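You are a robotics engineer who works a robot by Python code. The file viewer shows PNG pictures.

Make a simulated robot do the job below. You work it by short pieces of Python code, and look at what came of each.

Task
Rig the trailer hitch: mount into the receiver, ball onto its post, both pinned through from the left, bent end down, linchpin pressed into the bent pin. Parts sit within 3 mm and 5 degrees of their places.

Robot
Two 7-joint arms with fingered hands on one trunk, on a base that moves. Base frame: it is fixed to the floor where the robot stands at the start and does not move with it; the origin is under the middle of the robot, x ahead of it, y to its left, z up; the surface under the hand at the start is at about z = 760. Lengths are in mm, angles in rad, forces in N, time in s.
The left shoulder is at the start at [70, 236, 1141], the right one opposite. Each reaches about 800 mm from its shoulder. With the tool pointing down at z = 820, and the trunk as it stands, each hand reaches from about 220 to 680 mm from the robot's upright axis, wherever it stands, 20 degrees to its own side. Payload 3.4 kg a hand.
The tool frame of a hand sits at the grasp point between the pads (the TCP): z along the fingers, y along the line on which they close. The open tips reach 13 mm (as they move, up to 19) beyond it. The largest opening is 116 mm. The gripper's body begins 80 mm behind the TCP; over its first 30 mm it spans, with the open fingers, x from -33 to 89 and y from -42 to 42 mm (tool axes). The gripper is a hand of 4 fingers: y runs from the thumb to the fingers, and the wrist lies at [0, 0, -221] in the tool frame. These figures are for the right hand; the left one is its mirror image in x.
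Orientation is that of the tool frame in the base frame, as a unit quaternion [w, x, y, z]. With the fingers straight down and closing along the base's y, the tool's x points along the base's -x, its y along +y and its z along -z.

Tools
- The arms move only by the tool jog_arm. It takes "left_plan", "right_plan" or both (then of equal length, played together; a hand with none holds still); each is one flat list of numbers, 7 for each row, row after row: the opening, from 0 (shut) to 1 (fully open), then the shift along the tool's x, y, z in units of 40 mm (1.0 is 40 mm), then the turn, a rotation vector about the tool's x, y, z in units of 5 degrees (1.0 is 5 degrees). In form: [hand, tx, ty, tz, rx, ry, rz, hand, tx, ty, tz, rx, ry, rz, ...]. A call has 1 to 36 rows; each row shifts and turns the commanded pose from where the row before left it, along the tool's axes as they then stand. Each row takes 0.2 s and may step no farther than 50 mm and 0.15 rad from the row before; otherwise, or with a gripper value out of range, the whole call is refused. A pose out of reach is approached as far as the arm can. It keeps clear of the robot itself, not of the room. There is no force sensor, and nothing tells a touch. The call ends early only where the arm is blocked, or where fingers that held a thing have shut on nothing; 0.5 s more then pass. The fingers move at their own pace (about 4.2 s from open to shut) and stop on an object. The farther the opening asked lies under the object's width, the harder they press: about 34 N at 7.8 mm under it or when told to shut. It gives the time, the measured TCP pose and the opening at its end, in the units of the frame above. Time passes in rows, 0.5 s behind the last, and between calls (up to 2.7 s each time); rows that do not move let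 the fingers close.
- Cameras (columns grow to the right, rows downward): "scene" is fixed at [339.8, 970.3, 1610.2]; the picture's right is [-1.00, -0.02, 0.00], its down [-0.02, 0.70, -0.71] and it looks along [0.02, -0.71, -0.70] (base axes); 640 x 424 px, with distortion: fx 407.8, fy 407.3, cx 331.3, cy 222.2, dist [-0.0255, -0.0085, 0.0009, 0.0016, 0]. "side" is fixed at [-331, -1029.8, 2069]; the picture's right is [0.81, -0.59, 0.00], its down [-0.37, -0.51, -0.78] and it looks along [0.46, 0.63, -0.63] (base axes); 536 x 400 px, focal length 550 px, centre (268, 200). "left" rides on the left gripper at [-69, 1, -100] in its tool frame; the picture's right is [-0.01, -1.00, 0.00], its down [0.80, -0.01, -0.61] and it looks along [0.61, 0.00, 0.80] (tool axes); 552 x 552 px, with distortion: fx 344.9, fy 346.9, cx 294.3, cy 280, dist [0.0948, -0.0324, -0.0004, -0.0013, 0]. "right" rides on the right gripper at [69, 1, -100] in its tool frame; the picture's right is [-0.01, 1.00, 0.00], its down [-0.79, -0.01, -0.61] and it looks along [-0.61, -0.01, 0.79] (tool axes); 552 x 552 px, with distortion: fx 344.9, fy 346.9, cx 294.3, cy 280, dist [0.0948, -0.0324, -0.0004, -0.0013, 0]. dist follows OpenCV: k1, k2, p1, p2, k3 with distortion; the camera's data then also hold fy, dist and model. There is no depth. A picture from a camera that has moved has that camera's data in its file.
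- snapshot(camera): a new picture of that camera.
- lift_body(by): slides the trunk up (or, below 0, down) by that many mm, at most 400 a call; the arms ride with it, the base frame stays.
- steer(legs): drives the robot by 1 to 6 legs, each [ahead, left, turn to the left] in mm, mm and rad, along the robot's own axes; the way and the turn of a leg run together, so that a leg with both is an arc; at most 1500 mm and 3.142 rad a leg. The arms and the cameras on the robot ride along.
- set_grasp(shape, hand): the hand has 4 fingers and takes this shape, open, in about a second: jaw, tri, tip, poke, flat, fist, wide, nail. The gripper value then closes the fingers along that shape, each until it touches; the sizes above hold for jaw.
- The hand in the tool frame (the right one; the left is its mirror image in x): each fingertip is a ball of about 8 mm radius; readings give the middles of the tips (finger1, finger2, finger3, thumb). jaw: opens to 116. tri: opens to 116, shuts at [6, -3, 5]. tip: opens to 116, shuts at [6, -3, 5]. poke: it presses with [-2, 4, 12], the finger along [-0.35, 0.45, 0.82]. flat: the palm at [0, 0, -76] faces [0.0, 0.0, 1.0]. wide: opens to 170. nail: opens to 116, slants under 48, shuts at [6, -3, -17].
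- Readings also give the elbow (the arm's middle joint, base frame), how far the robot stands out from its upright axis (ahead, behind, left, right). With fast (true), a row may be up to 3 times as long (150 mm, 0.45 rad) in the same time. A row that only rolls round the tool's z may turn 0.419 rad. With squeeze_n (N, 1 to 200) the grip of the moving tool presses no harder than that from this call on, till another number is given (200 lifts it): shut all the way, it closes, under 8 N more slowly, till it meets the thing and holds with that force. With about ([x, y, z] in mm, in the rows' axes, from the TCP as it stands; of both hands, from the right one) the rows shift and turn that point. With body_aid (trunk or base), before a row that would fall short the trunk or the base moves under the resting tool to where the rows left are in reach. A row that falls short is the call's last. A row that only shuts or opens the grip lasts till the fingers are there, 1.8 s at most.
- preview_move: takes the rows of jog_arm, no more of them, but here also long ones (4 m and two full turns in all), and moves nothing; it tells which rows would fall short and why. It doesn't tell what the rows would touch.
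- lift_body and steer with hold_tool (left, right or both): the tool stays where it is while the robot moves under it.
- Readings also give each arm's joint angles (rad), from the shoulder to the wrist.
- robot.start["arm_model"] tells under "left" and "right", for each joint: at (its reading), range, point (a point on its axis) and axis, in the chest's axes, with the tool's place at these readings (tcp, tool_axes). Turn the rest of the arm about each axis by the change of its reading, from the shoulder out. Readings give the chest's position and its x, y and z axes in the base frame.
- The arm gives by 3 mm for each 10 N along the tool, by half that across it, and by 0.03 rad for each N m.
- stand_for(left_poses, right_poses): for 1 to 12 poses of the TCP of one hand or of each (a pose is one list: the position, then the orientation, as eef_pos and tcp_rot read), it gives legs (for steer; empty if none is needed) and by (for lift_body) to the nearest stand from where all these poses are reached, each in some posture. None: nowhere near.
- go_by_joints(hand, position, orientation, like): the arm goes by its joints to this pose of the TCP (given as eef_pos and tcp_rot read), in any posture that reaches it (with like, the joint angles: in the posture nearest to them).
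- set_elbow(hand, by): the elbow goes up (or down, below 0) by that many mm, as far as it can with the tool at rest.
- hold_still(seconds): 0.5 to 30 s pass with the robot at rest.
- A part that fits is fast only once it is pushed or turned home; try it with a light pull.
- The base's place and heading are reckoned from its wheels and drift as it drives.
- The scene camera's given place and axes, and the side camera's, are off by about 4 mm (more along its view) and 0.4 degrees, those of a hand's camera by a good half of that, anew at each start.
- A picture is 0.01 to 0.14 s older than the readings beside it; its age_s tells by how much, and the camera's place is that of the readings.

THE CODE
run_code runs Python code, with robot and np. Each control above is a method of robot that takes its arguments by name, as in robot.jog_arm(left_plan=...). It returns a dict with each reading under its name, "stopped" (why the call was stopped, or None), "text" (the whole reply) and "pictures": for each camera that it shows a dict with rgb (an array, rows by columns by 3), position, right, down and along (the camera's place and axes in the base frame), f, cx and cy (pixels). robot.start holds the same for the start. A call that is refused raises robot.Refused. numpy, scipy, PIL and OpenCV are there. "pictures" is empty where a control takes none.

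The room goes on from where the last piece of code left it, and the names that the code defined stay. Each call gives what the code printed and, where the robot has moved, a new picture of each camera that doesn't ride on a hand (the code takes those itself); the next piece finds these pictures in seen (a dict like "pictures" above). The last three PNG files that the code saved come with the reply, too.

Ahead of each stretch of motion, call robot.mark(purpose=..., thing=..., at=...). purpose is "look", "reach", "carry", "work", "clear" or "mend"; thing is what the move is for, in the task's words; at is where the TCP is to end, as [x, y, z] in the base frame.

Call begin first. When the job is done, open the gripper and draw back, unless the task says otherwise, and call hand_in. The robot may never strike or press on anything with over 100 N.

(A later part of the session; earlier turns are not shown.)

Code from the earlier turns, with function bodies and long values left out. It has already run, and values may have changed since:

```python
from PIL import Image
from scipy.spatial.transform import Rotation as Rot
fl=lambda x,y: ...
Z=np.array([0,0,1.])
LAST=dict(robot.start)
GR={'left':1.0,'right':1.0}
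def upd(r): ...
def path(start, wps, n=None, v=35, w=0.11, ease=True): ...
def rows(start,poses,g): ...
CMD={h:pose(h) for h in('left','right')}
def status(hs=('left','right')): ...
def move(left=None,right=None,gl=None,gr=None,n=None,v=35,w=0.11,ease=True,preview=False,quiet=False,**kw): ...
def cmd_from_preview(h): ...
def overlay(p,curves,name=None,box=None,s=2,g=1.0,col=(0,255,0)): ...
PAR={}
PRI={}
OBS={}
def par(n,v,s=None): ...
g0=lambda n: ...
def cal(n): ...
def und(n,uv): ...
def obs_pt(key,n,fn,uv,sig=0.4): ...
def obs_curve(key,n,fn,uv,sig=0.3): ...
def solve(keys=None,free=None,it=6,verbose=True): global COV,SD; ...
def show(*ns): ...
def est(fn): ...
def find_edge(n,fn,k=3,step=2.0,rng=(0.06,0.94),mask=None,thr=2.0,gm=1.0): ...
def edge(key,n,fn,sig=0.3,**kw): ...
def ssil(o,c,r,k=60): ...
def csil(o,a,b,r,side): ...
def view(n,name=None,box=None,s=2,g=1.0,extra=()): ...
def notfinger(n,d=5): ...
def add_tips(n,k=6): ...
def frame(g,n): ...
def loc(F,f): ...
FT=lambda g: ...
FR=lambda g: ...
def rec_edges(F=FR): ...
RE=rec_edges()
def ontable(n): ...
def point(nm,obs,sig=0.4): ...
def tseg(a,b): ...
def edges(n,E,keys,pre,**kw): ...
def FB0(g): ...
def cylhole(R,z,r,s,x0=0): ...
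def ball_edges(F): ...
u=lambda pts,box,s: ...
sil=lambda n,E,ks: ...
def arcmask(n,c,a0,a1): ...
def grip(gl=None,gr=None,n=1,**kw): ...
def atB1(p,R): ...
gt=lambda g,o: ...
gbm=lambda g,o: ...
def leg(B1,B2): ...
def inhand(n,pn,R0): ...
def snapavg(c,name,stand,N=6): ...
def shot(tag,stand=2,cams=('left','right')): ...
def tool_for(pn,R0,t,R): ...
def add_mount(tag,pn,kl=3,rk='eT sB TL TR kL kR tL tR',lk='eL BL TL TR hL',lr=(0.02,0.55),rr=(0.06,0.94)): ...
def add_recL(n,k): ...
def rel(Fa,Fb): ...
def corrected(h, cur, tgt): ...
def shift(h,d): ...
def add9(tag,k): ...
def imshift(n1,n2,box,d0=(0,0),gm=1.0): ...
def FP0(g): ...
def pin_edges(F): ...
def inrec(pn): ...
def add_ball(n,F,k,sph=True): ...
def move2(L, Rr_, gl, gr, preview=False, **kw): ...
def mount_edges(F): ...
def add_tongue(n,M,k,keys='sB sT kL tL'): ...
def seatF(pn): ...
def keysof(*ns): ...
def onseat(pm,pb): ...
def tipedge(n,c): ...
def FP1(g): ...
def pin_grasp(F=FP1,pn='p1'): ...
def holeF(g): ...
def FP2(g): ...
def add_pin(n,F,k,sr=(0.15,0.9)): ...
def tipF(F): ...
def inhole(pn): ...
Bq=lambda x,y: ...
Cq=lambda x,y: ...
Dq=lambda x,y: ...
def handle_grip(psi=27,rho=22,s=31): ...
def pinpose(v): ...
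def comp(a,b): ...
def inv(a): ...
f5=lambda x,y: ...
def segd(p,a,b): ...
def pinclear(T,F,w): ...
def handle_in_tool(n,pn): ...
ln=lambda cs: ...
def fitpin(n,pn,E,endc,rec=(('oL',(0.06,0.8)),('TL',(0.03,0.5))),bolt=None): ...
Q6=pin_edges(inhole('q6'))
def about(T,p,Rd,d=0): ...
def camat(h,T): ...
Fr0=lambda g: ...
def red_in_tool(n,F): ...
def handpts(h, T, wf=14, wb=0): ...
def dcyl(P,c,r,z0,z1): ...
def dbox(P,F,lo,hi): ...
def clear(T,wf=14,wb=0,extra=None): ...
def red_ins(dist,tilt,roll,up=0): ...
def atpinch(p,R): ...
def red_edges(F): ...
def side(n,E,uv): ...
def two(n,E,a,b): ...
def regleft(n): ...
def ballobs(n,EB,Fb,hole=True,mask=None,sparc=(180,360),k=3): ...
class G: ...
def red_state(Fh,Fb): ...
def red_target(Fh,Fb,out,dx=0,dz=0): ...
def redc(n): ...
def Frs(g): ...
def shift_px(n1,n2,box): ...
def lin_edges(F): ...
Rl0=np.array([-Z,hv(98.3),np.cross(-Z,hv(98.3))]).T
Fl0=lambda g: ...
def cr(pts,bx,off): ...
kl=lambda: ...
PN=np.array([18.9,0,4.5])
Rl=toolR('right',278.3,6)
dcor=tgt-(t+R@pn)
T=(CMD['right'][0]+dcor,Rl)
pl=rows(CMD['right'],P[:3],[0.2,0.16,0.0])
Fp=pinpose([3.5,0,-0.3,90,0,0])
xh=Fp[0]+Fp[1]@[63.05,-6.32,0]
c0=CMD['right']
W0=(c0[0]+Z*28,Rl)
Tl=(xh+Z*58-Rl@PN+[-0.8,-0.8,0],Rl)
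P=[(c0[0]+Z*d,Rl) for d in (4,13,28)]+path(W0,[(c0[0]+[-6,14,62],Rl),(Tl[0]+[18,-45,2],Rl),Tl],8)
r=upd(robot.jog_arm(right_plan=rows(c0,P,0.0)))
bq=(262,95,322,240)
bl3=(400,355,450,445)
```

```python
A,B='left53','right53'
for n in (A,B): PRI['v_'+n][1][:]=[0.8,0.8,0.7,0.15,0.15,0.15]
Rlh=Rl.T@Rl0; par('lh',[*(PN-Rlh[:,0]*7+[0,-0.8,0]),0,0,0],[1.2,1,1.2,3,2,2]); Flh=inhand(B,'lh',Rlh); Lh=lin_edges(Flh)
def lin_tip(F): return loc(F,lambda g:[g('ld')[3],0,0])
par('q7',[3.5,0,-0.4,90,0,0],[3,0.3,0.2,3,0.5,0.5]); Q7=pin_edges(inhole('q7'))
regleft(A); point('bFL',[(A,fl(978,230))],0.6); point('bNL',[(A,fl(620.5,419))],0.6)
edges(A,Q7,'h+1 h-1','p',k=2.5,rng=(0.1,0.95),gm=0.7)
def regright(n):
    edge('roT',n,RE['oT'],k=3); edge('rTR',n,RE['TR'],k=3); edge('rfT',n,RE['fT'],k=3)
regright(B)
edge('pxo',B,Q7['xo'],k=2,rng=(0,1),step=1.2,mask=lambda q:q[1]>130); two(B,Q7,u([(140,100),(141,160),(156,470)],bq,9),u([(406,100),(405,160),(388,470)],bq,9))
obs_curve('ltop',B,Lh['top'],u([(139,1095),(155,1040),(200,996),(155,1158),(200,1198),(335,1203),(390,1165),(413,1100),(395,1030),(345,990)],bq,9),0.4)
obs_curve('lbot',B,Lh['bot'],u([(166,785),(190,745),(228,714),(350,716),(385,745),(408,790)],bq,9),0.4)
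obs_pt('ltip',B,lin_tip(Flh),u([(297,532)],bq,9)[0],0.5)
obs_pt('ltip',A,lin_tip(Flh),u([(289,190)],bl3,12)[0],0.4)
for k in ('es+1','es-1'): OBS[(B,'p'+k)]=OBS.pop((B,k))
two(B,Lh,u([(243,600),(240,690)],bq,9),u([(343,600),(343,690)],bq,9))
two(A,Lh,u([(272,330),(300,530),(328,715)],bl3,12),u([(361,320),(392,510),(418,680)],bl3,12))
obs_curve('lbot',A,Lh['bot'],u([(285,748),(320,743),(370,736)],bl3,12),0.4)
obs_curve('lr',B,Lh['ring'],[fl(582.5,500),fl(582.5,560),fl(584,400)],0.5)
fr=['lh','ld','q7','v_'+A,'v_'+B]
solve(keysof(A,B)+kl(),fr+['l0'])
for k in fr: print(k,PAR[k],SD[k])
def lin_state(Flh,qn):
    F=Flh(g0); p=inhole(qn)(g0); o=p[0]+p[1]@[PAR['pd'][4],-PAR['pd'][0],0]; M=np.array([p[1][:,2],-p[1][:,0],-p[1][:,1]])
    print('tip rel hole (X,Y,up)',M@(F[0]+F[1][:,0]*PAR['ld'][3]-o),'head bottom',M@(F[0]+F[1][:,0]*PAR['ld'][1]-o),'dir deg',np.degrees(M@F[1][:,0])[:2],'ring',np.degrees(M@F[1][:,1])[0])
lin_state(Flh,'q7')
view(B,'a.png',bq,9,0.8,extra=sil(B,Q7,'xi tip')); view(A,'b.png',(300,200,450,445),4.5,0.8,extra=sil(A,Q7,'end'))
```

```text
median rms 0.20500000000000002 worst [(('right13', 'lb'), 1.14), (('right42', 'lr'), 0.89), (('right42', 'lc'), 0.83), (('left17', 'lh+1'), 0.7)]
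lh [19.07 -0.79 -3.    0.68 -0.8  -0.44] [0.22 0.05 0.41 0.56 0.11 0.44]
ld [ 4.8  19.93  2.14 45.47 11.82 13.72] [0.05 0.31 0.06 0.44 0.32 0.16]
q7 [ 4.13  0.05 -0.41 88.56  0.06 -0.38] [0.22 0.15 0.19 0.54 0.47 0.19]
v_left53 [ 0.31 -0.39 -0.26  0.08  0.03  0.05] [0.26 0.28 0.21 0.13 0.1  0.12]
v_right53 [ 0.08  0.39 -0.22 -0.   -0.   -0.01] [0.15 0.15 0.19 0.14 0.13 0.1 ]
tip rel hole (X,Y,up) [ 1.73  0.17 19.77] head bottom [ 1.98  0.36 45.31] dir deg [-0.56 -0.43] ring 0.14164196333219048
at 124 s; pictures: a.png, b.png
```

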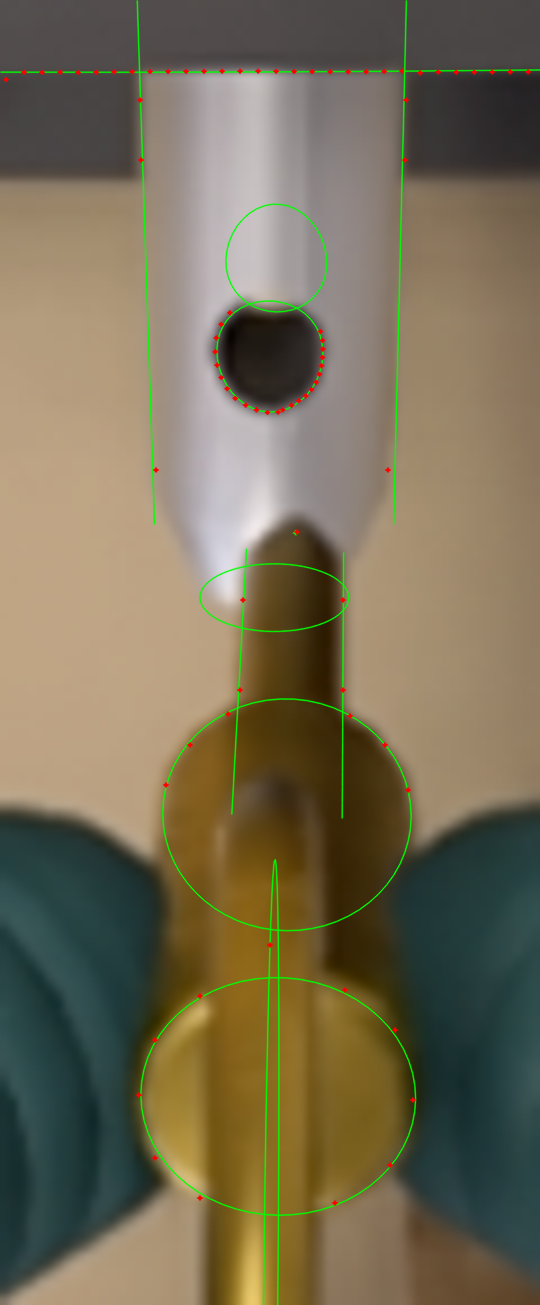

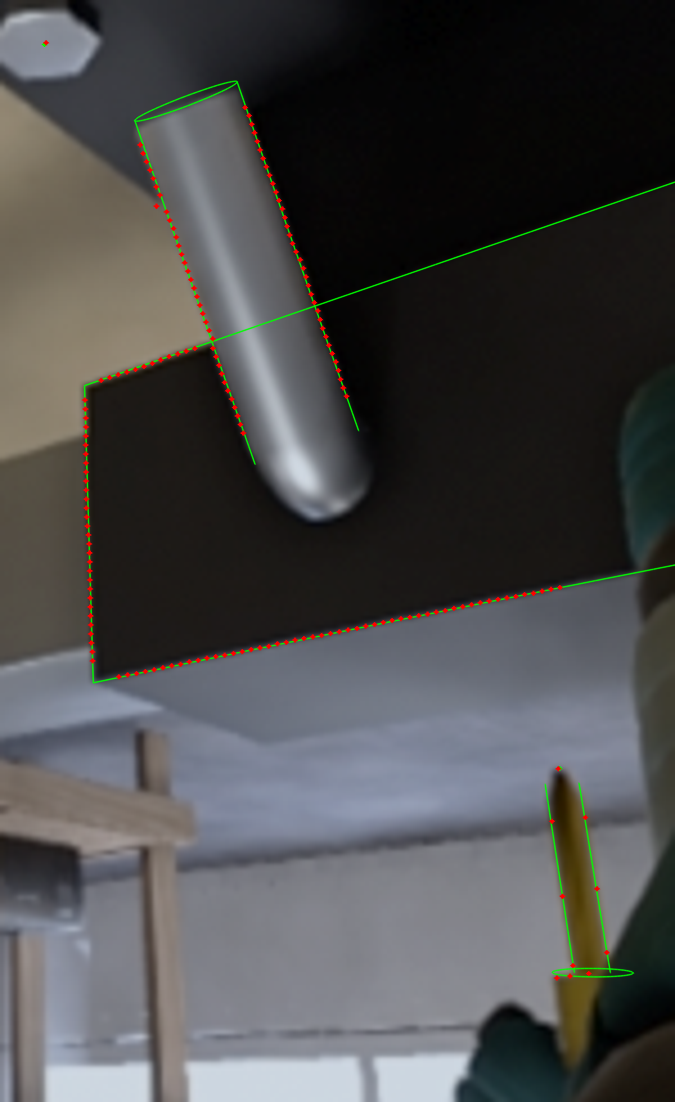

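```python
def lin_target(Flh,qn,up,th=None):
    F=Flh(g0); v=PAR[qn].copy()
    if th is not None: v[3]=th
    p=pinpose(v); d=p[1][:,1]; o=p[0]+p[1]@[PAR['pd'][4],-PAR['pd'][0],0]
    D=Rot.align_vectors([d],[F[1][:,0]])[0].as_matrix()
    return corrected('right',F,(o-d*(up+PAR['ld'][3]),D@F[1]))
W=[lin_target(Flh,'q7',6,89.6),lin_target(Flh,'q7',-4,89.6)]
robot.mark(purpose='carry',thing='linchpin',at=W[-1][0].tolist())
r=move(right=W,n=5); print(LAST['right_fingertips'])
shot('54'); bq=(255,105,330,250)
overlay(cal('right54'),[],'a.png',bq,8,0.8)
```

```text
right pos [ 739.4 -184.2  881.9] err [0.66 0.33 1.2 ] rot err [-0.17  0.01  0.19] w 3.9 q [ 1.57  0.45 -1.69  1.38 -1.62  1.53 -2.42] elbow [ 518.5 -372.1 1137.2]
t 125.6 stopped None chest [213.0, -20.1, 1140.4]
[[19.7, 9.7, 4.2], [-18.3, 5.5, 5.6], [-18.8, -4.5, 5.3], [19.0, -9.9, 4.4]]
at 126 s; pictures: scene, side, a.png
```

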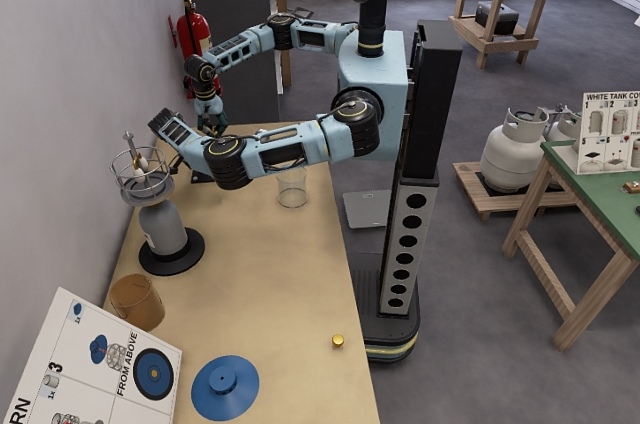

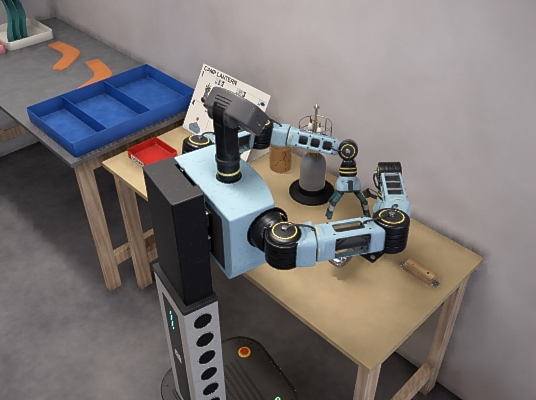

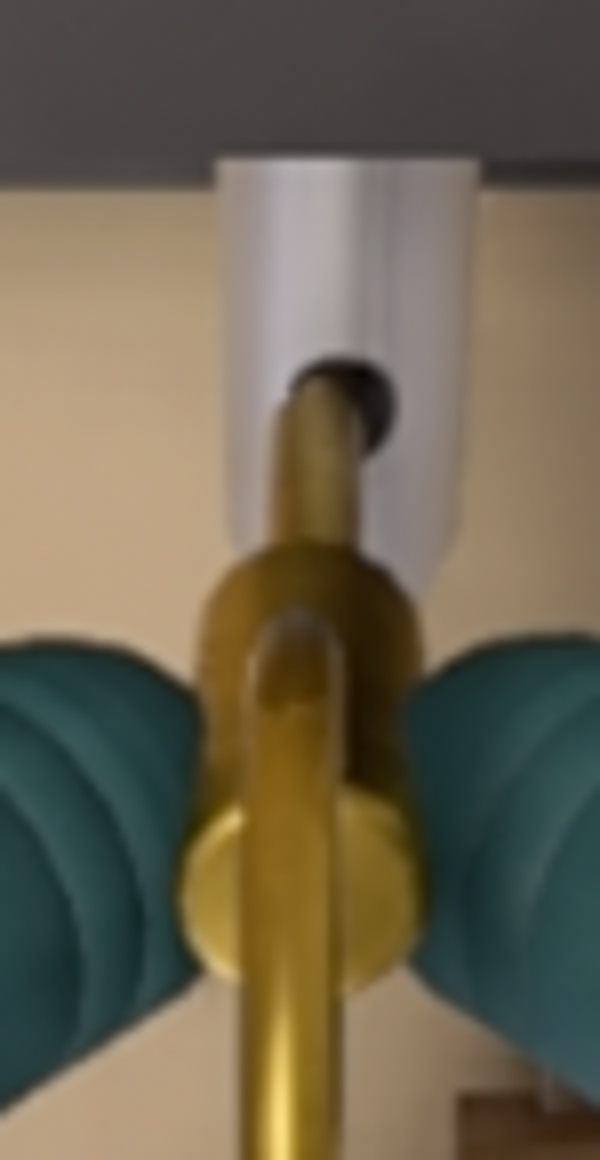

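```python
A,B='left54','right54'
for n in (A,B): PRI['v_'+n][1][:]=[0.8,0.8,0.7,0.15,0.15,0.15]
PAR['v_'+A][:]=PAR['v_left53']
par('lh2',PAR['lh'],[0.3,0.3,0.7,1,1,1]); Flh2=inhand(B,'lh2',Rlh); Lh2=lin_edges(Flh2)
par('q8',PAR['q7'],[0.5,0.3,0.2,3,0.5,0.5]); Q8=pin_edges(inhole('q8'))
regleft(A); edges(A,Q8,'h+1 h-1','p',k=2.5,rng=(0.1,0.95),gm=0.7)
def regright(n,k=6):
    for kk in (k,2):
        edge('roT',n,RE['oT'],k=kk); edge('rTR',n,RE['TR'],k=kk,mask=notfinger(n)); edge('rfT',n,RE['fT'],k=kk); solve([(n,x) for x in ('roT','rTR','rfT') if (n,x) in OBS],['v_'+n],verbose=False)
regright(B)
obs_curve('pxo',B,Q8['xo'],u([(290,388),(310,364),(342,356),(375,366),(396,400),(388,438),(368,457)],bq,8),0.3)
two(B,Q8,u([(217,175),(226,510)],bq,8),u([(480,175),(463,510)],bq,8))
for k in ('es+1','es-1'): OBS[(B,'p'+k)]=OBS.pop((B,k))
obs_curve('ltop',B,Lh2['top'],u([(179,893),(195,842),(232,805),(195,950),(232,984),(355,988),(402,955),(423,898),(407,835),(363,800)],bq,8),0.4)
obs_curve('lbot',B,Lh2['bot'],u([(200,620),(222,582),(258,554),(366,555),(397,582),(418,622)],bq,8),0.4)
two(B,Lh2,u([(271,450),(269,535)],bq,8),u([(360,450),(360,535)],bq,8))
fr=['lh2','q8','v_'+A,'v_'+B]
solve(keysof(A,B),fr)
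edges(A,Lh2,'h+1 h-1','l',k=2,rng=(0.65,0.95))
solve(keysof(A,B),fr)
for k in fr: print(k,PAR[k],SD[k])
lin_state(Flh2,'q8')
print(shift_px('right53','right54',(277,200,309,232)),shift_px('right53','right54',(280,170,308,184)))
view(B,'a.png',bq,8,0.8,extra=sil(B,Lh2,'tip')); view(A,'b.png',(390,345,450,445),10,0.8,extra=sil(A,Lh2,'bot top'))
```

```text
median rms 0.15 worst [(('right54', 'rTR'), 0.79)]
median rms 0.15 worst [(('right54', 'rTR'), 0.79), (('left54', 'lh-1'), 0.61)]
lh2 [19.13 -0.85 -3.01  0.69 -0.82 -0.59] [0.21 0.09 0.43 1.   0.2  0.49]
q8 [ 4.3   0.21 -0.44 88.51  0.18 -0.54] [0.19 0.16 0.19 0.53 0.44 0.18]
v_left54 [ 0.55 -0.   -0.18  0.04 -0.02  0.05] [0.31 0.39 0.23 0.14 0.12 0.12]
v_right54 [-0.38  0.24 -0.82 -0.05  0.05  0.04] [0.13 0.11 0.17 0.14 0.14 0.11]
tip rel hole (X,Y,up) [-1.33 -0.8  -3.46] head bottom [-0.8  -0.55 22.08] dir deg [-1.18 -0.56] ring -0.09690759056527197
(array([ 0.07, -0.08]), 0.972) (array([0.21, 0.12]), 0.973)
at 126 s; pictures: a.png, b.png
```

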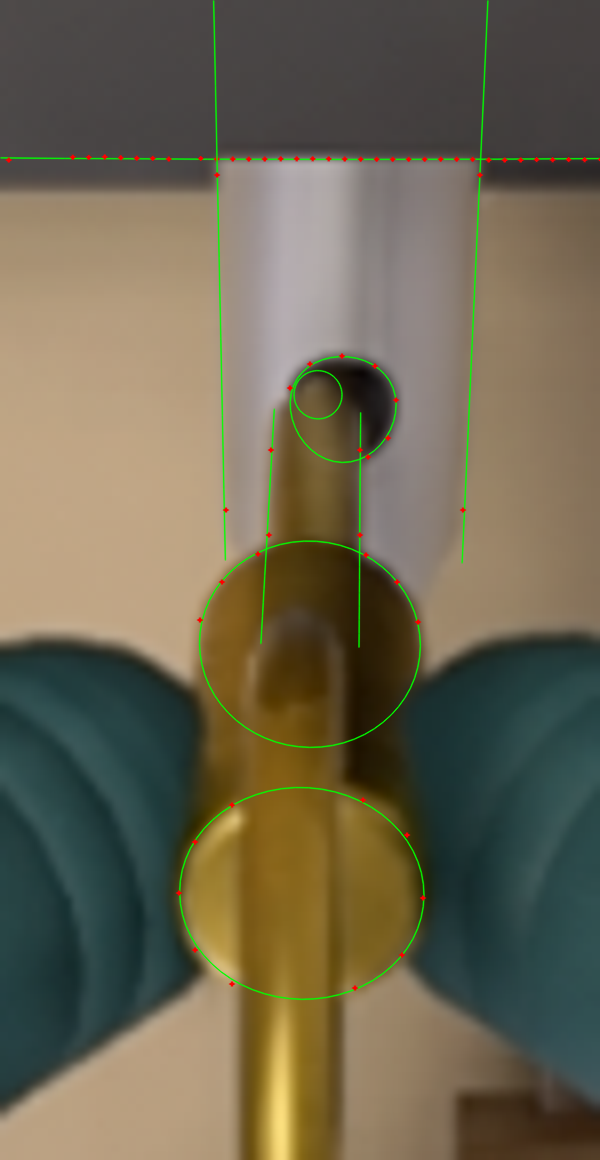

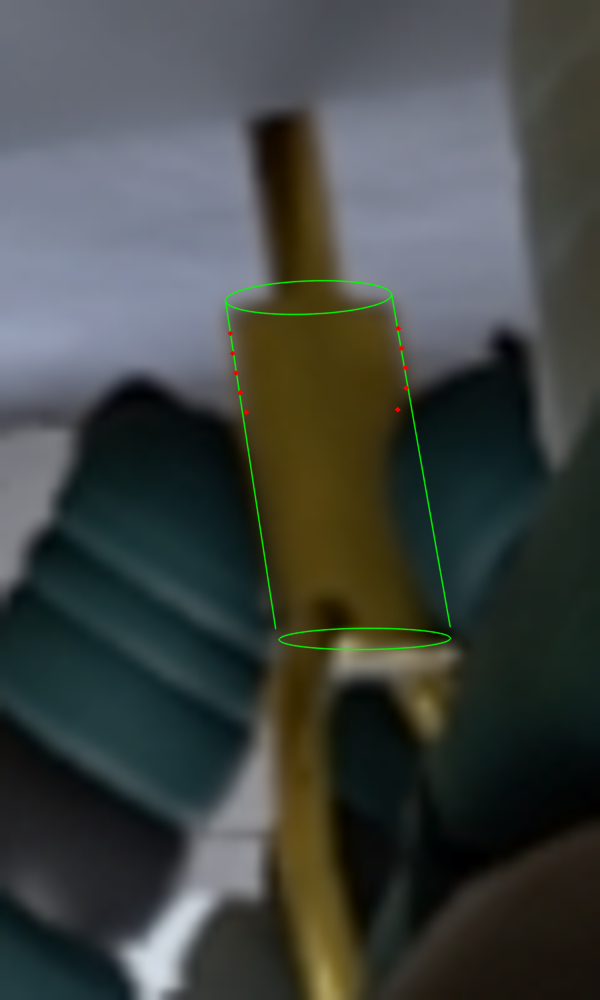

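```python
c1=CMD['right']; Xr=FR(g0)[1][:,0]; Yr=FR(g0)[1][:,1]
side_=Xr*1.25+Yr*0.4
ds=[1,4,9,14,18.5,22,24.5,26]
P=[(c1[0]+side_-Z*d,c1[1]) for d in ds]
robot.mark(purpose='work',thing='linchpin',at=P[-1][0].tolist())
r=upd(robot.jog_arm(right_plan=rows(c1,P,0.0),squeeze_n=28))
if r['stopped']: print(r['text']); CMD['right']=cmd_from_preview('right')[:2]
else: CMD['right']=P[-1]
status(['right']); print(LAST['right_fingertips'])
shot('55')
overlay(cal('right55'),[],'a.png',bq,8,0.8); overlay(cal('left55'),[],'b.png',(300,200,470,470),4,0.8)
```

```text
right pos [ 739.7 -184.3  857.7] err [-0.22 -0.35  3.  ] rot err [ 0.33 -0.12  0.04] w 4.7 q [ 1.53  0.44 -1.7   1.36 -1.65  1.48 -2.43] elbow [ 517.  -367.2 1126.7]
t 127.5 stopped None chest [212.3, -19.4, 1141.1]
[[19.7, 9.7, 4.2], [-18.3, 5.5, 5.6], [-18.6, -5.7, 4.9], [18.5, -10.2, 2.9]]
at 127 s; pictures: scene, side, a.png, b.png
```

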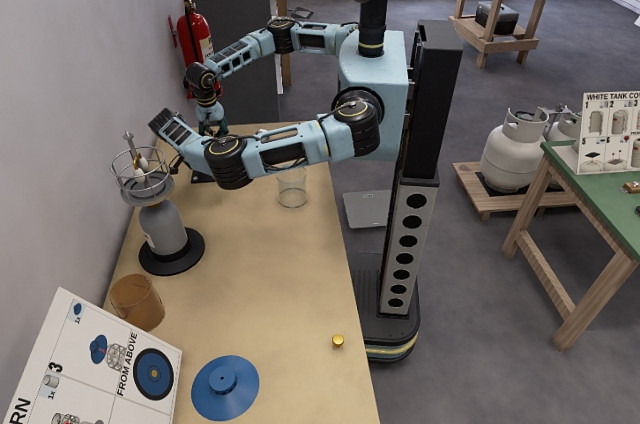

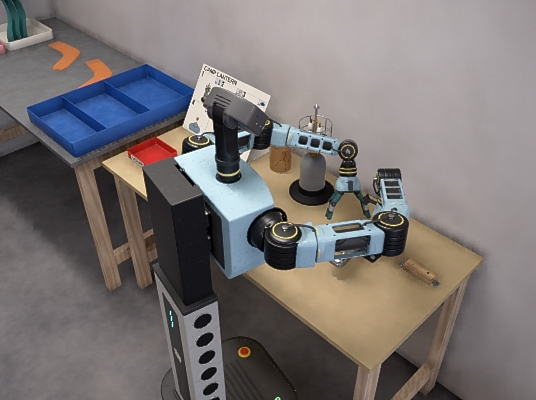

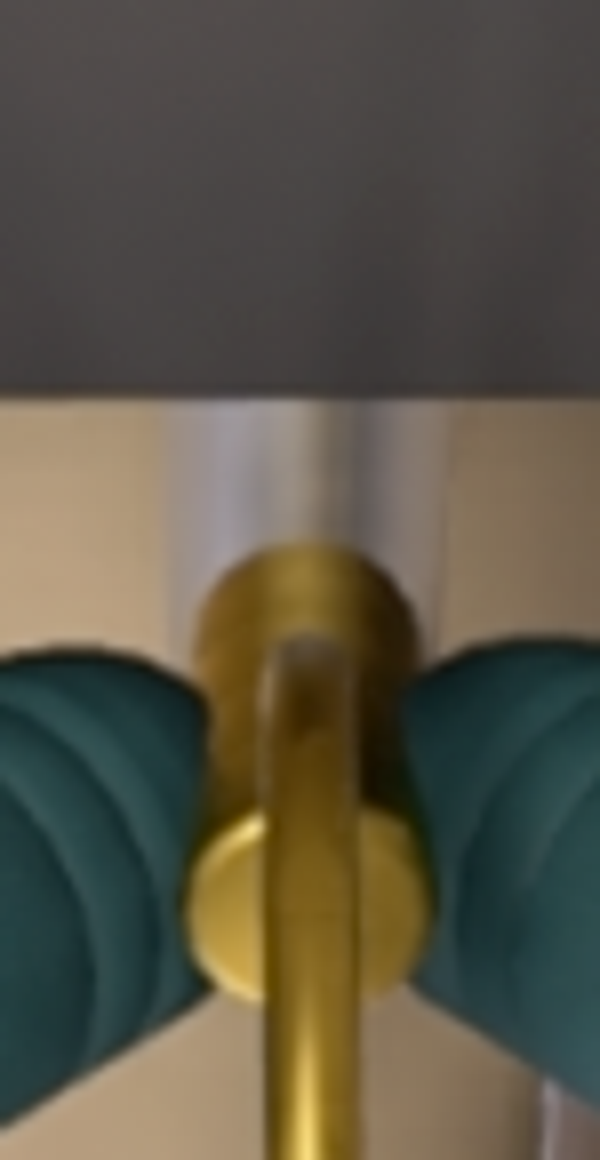

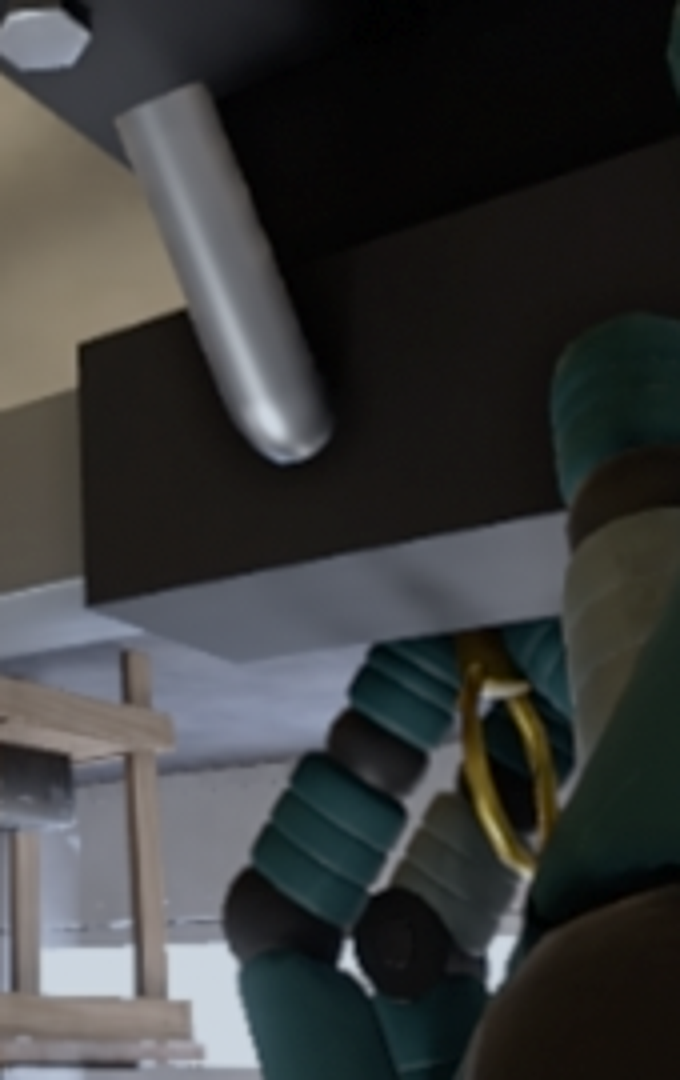

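```python
bl4=(400,350,450,425)
a=overlay(cal('left54'),[],None,(400,365,450,440),12,0.7); b=overlay(cal('left55'),[],None,bl4,12,0.7); Image.fromarray(np.hstack([a,b])).save('a.png')
```

```text
at 127 s; pictures: a.png
```

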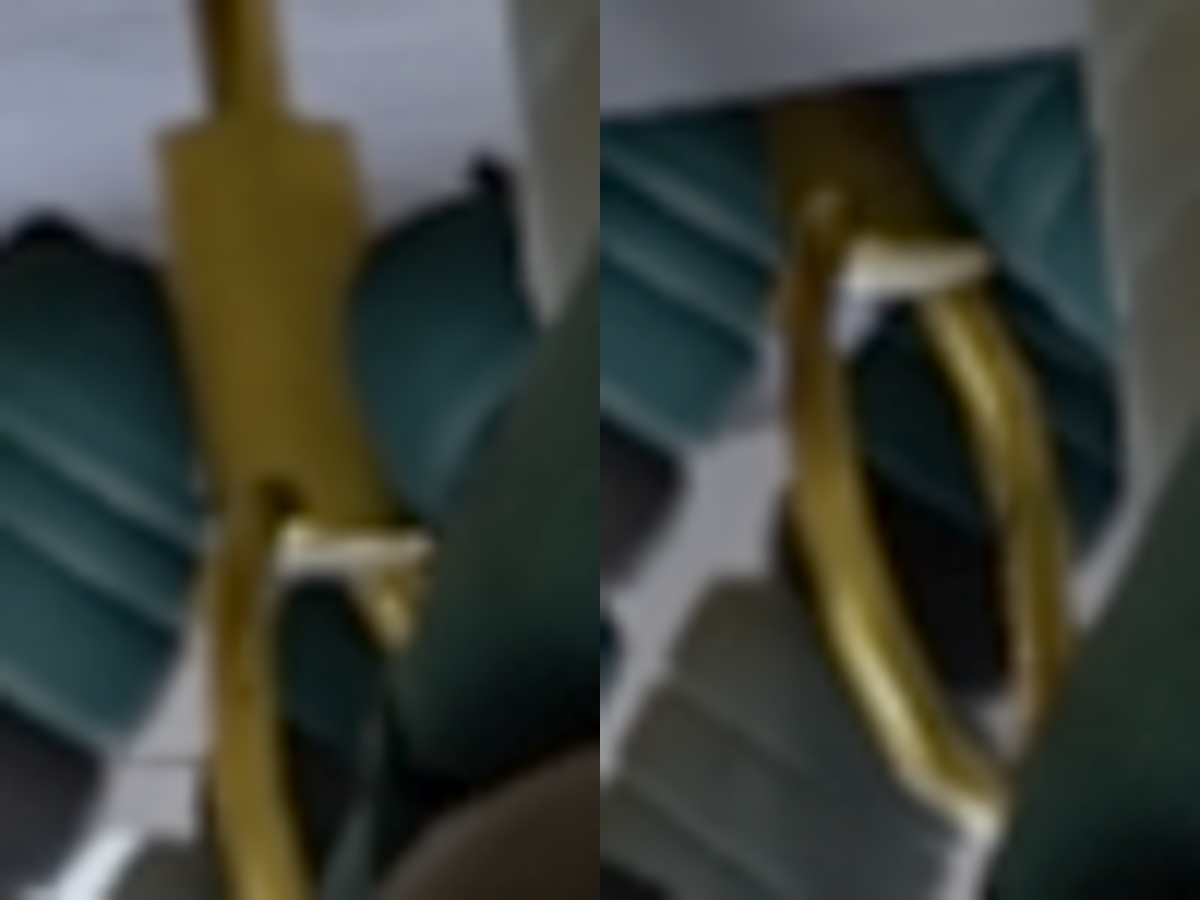

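```python
b54=(400,365,450,440)
obs_pt('lc','left54',Lh2['c'],u([(328,562)],b54,12)[0],0.4)
obs_curve('lbot','left54',Lh2['bot'],u([(160,132),(200,118),(300,114),(345,120)],b54,12),0.4)
edge('rTR','left54',RE['TR'],k=2,rng=(0.03,0.25))
A,B='left55','right55'
for n in (A,B): PRI['v_'+n][1][:]=[0.8,0.8,0.7,0.15,0.15,0.15]
PAR['v_'+A][:]=PAR['v_left53']
par('lh3',PAR['lh2'],[0.5,0.7,3,2,3,2]); Flh3=inhand(B,'lh3',Rlh); Lh3=lin_edges(Flh3)
par('q9',PAR['q8'],[0.7,0.3,0.3,3,1,0.7]); Q9=pin_edges(inhole('q9'))
regleft(A); edge('rTR',A,RE['TR'],k=2,rng=(0.15,0.45)); solve(keysof(A),['v_'+A],verbose=False)
for kk in (4,2): edges(A,Q9,'h+1 h-1','p',k=kk,rng=(0.1,0.95),gm=0.7); solve(keysof(A),['v_'+A,'q9'],verbose=False)
regright(B)
two(B,Q9,u([(163,420),(168,630)],bq,8),u([(449,420),(438,630)],bq,8))
obs_curve('ltop',B,Lh3['top'],u([(186,908),(204,855),(243,818),(203,965),(245,1000),(368,1000),(415,967),(436,910),(418,850),(372,812)],bq,8),0.4)
obs_curve('lbot',B,Lh3['bot'],u([(198,620),(220,582),(258,554),(310,543),(364,555),(396,582),(418,622)],bq,8),0.4)
obs_pt('lc',A,Lh3['c'],u([(893-600,272)],bl4,12)[0],0.4)
obs_curve('lr',A,Lh3['ring'],u([(215,330),(228,480),(270,640),(335,770),(432,660),(432,540),(395,400)],bl4,12),0.6)
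fr=['lh3','q9','ld','v_'+A,'v_'+B]
solve(keysof(A,B,'left54','right54','left53','right53')+kl(),fr+['lh','lh2','q7','q8','l0','v_left53','v_left54','v_right53','v_right54'])
for k in fr: print(k,PAR[k],SD[k])
lin_state(Flh3,'q9'); print(Flh3(g0)[0],Flh2(g0)[0])
view(B,'a.png',bq,8,0.8); view(A,'b.png',(300,200,470,470),4,0.8)
```

```text
median rms 0.175 worst [(('right13', 'lb'), 1.15), (('right42', 'lr'), 0.89), (('right42', 'lc'), 0.83), (('right54', 'rTR'), 0.78), (('left17', 'lh+1'), 0.71), (('left54', 'lh-1'), 0.65), (('left55', 'lr'), 0.61)]
lh3 [19.33 -0.48 -4.53  0.65  0.36  0.32] [0.24 0.1  0.45 1.04 0.43 0.59]
q9 [ 4.4   0.2  -0.51 90.44  1.34 -0.79] [0.56 0.21 0.29 0.67 0.82 0.25]
ld [ 4.81 19.96  2.13 45.51 11.81 13.73] [0.03 0.19 0.05 0.35 0.31 0.16]
v_left55 [ 0.45 -0.5  -0.04  0.1   0.    0.01] [0.3  0.38 0.23 0.11 0.12 0.13]
v_right55 [ 0.8   0.46  0.28  0.   -0.01 -0.01] [0.15 0.2  0.41 0.15 0.14 0.09]
tip rel hole (X,Y,up) [  0.09  -0.06 -23.59] head bottom [0.18 0.07 1.96] dir deg [-0.2 -0.3] ring -0.1560072755512786
[ 737.34 -164.61  860.51] [ 735.55 -164.62  882.66]
at 127 s; pictures: a.png, b.png
```

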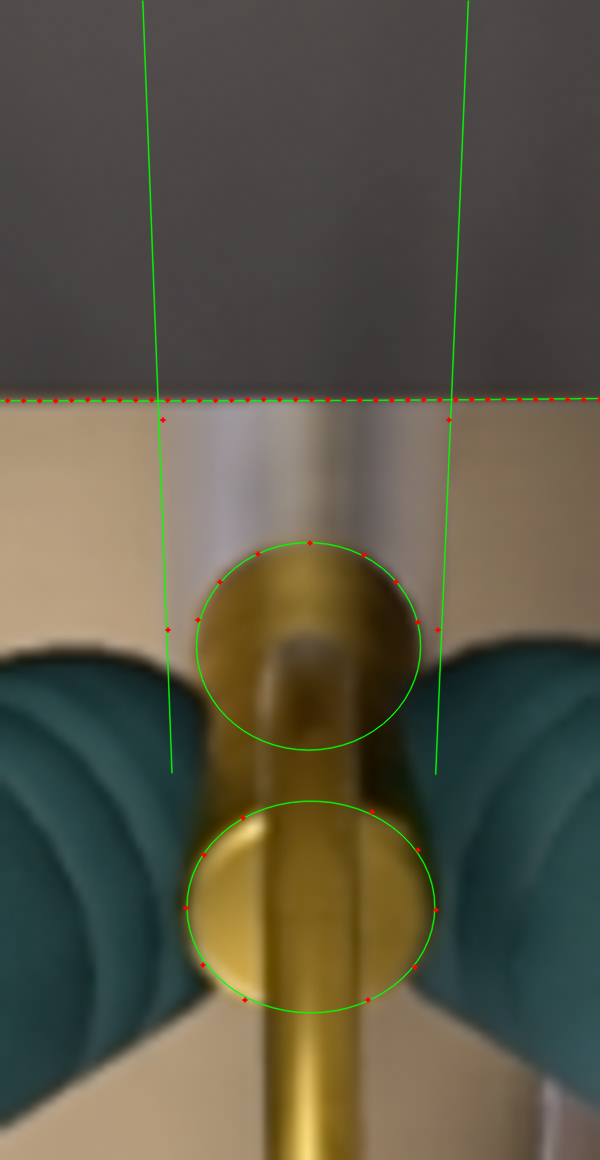

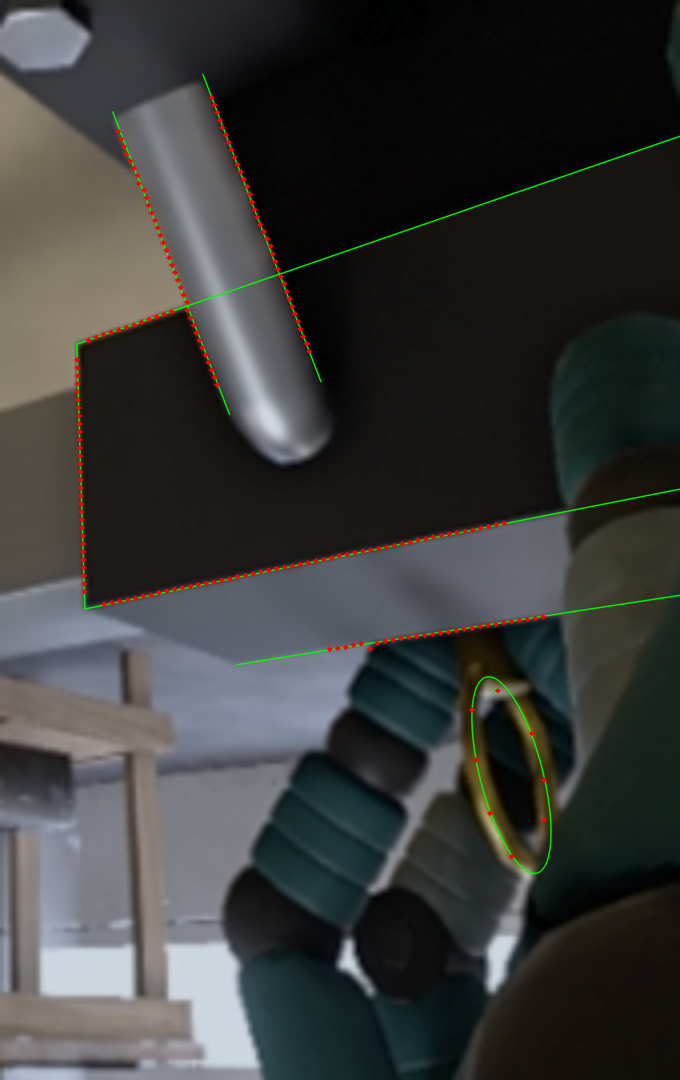

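```python
c2=CMD['right']
robot.mark(purpose='work',thing='linchpin',at=(c2[0]-Z*5).tolist())
r=move(right=[(c2[0]-Z*5-Xr*0.2,c2[1])],n=3); print(LAST['right_fingertips'])
shot('56')
def track(n1,n2):
    for nm,bx in [('linhead',(414,366,434,382)),('ring',(418,395,434,420)),('rec',(312,345,330,358)),('rec2',(312,280,330,296)),('knee',(358,300,386,320)),('hend',(326,216,358,238))]: print(nm,shift_px(n1,n2,bx))
track('left55','left56')
a=overlay(cal('left55'),[],None,bl4,12,0.7); b=overlay(cal('left56'),[],None,bl4,12,0.7); Image.fromarray(np.hstack([a,b])).save('a.png')
a=overlay(cal('right55'),[],None,bq,7,0.8); b=overlay(cal('right56'),[],None,bq,7,0.8); Image.fromarray(np.hstack([a,b])).save('b.png')
```

```text
right pos [ 740.2 -183.1  855.9] err [0.48 0.88 6.2 ] rot err [ 0.41 -0.2   0.04] w 4.7 q [ 1.52  0.45 -1.7   1.36 -1.65  1.48 -2.43] elbow [ 518.2 -370.8 1123.6]
t 128.1 stopped None chest [211.8, -19.3, 1141.2]
[[19.7, 9.7, 4.2], [-18.3, 5.5, 5.6], [-18.6, -5.7, 4.9], [18.5, -10.2, 2.9]]
linhead (array([-0.72, -3.35]), 0.967)
ring (array([-0.95, -3.85]), 0.98)
rec (array([ 0.43, -0.53]), 0.997)
rec2 (array([ 0.25, -0.4 ]), 0.998)
knee (array([ 0.2 , -0.52]), 0.999)
hend (array([ 0.6 , -0.61]), 0.997)
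at 128 s; pictures: scene, side, a.png, b.png
```

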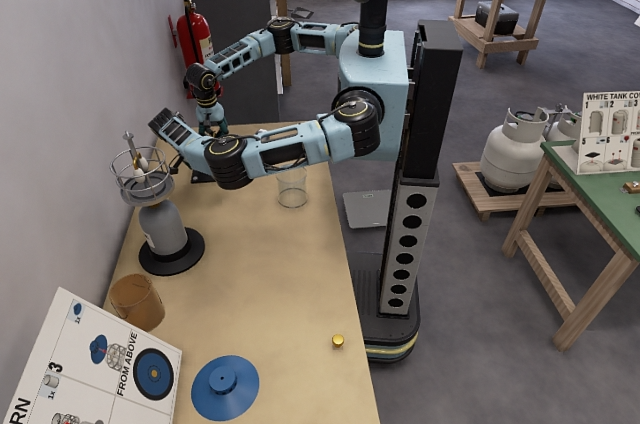

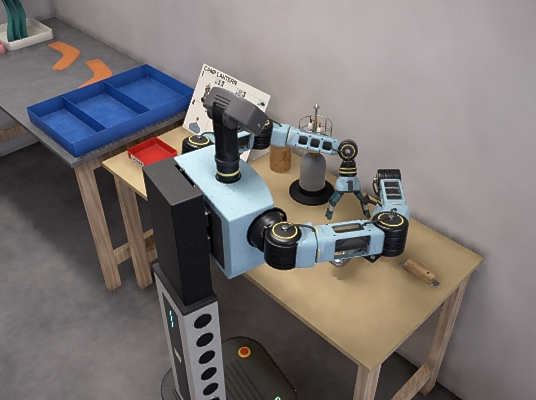

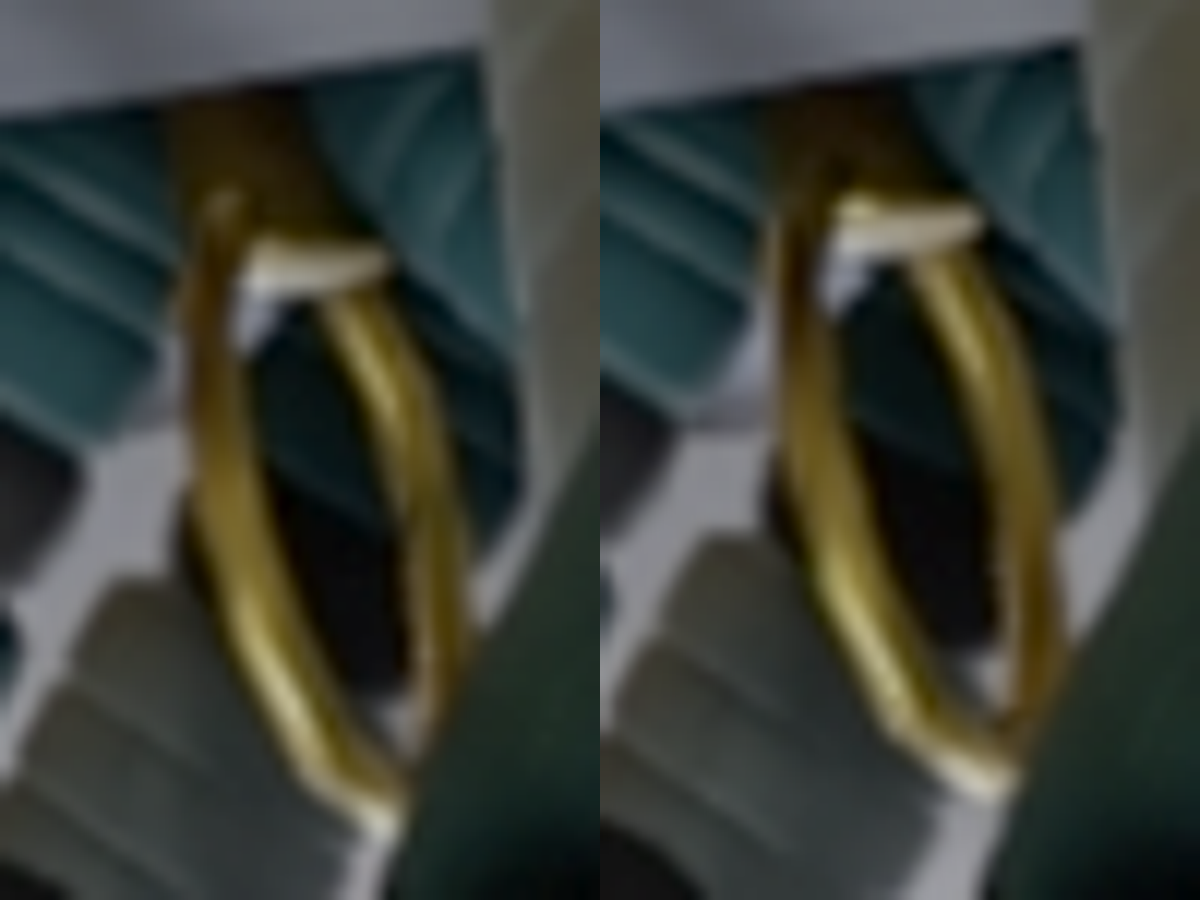

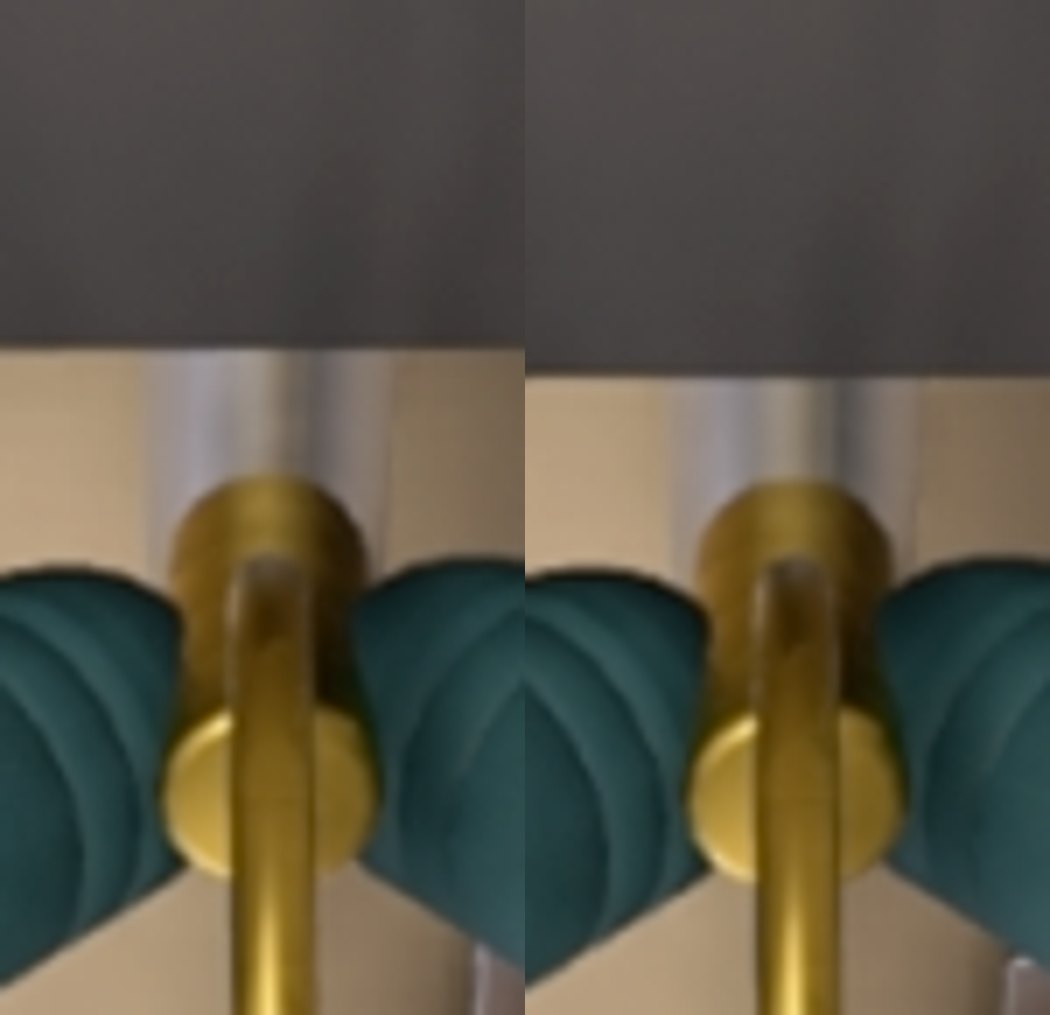

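```python
c3=CMD['right']
robot.mark(purpose='work',thing='linchpin',at=(c3[0]-Z*3).tolist())
r=move(right=[(c3[0]-Z*3,c3[1])],n=2); print(LAST['right_fingertips'])
shot('57'); track('left56','left57')
a=overlay(cal('left56'),[],None,bl4,12,0.7); b=overlay(cal('left57'),[],None,bl4,12,0.7); Image.fromarray(np.hstack([a,b])).save('a.png')
a=overlay(cal('right56'),[],None,bq,7,0.8); b=overlay(cal('right57'),[],None,bq,7,0.8); Image.fromarray(np.hstack([a,b])).save('b.png')
```

```text
right pos [ 740.3 -183.7  855.9] err [0.58 0.28 9.2 ] rot err [ 0.59 -0.35  0.05] w 5.1 q [ 1.52  0.44 -1.7   1.35 -1.65  1.47 -2.44] elbow [ 518.2 -370.8 1123.6]
t 128.8 stopped None chest [211.3, -20.4, 1140.9]
[[18.6, 8.9, 2.9], [-18.3, 5.5, 5.6], [-18.6, -5.7, 4.9], [18.5, -10.2, 2.9]]
linhead (array([ 1.56, -0.96]), 0.947)
ring (array([ 1.34, -1.9 ]), 0.952)
rec (array([ 0.9 , -0.43]), 0.999)
rec2 (array([ 0.81, -0.5 ]), 0.999)
knee (array([ 0.94, -0.56]), 0.999)
hend (array([ 0.28, -0.43]), 0.998)
at 129 s; pictures: scene, side, a.png, b.png
```

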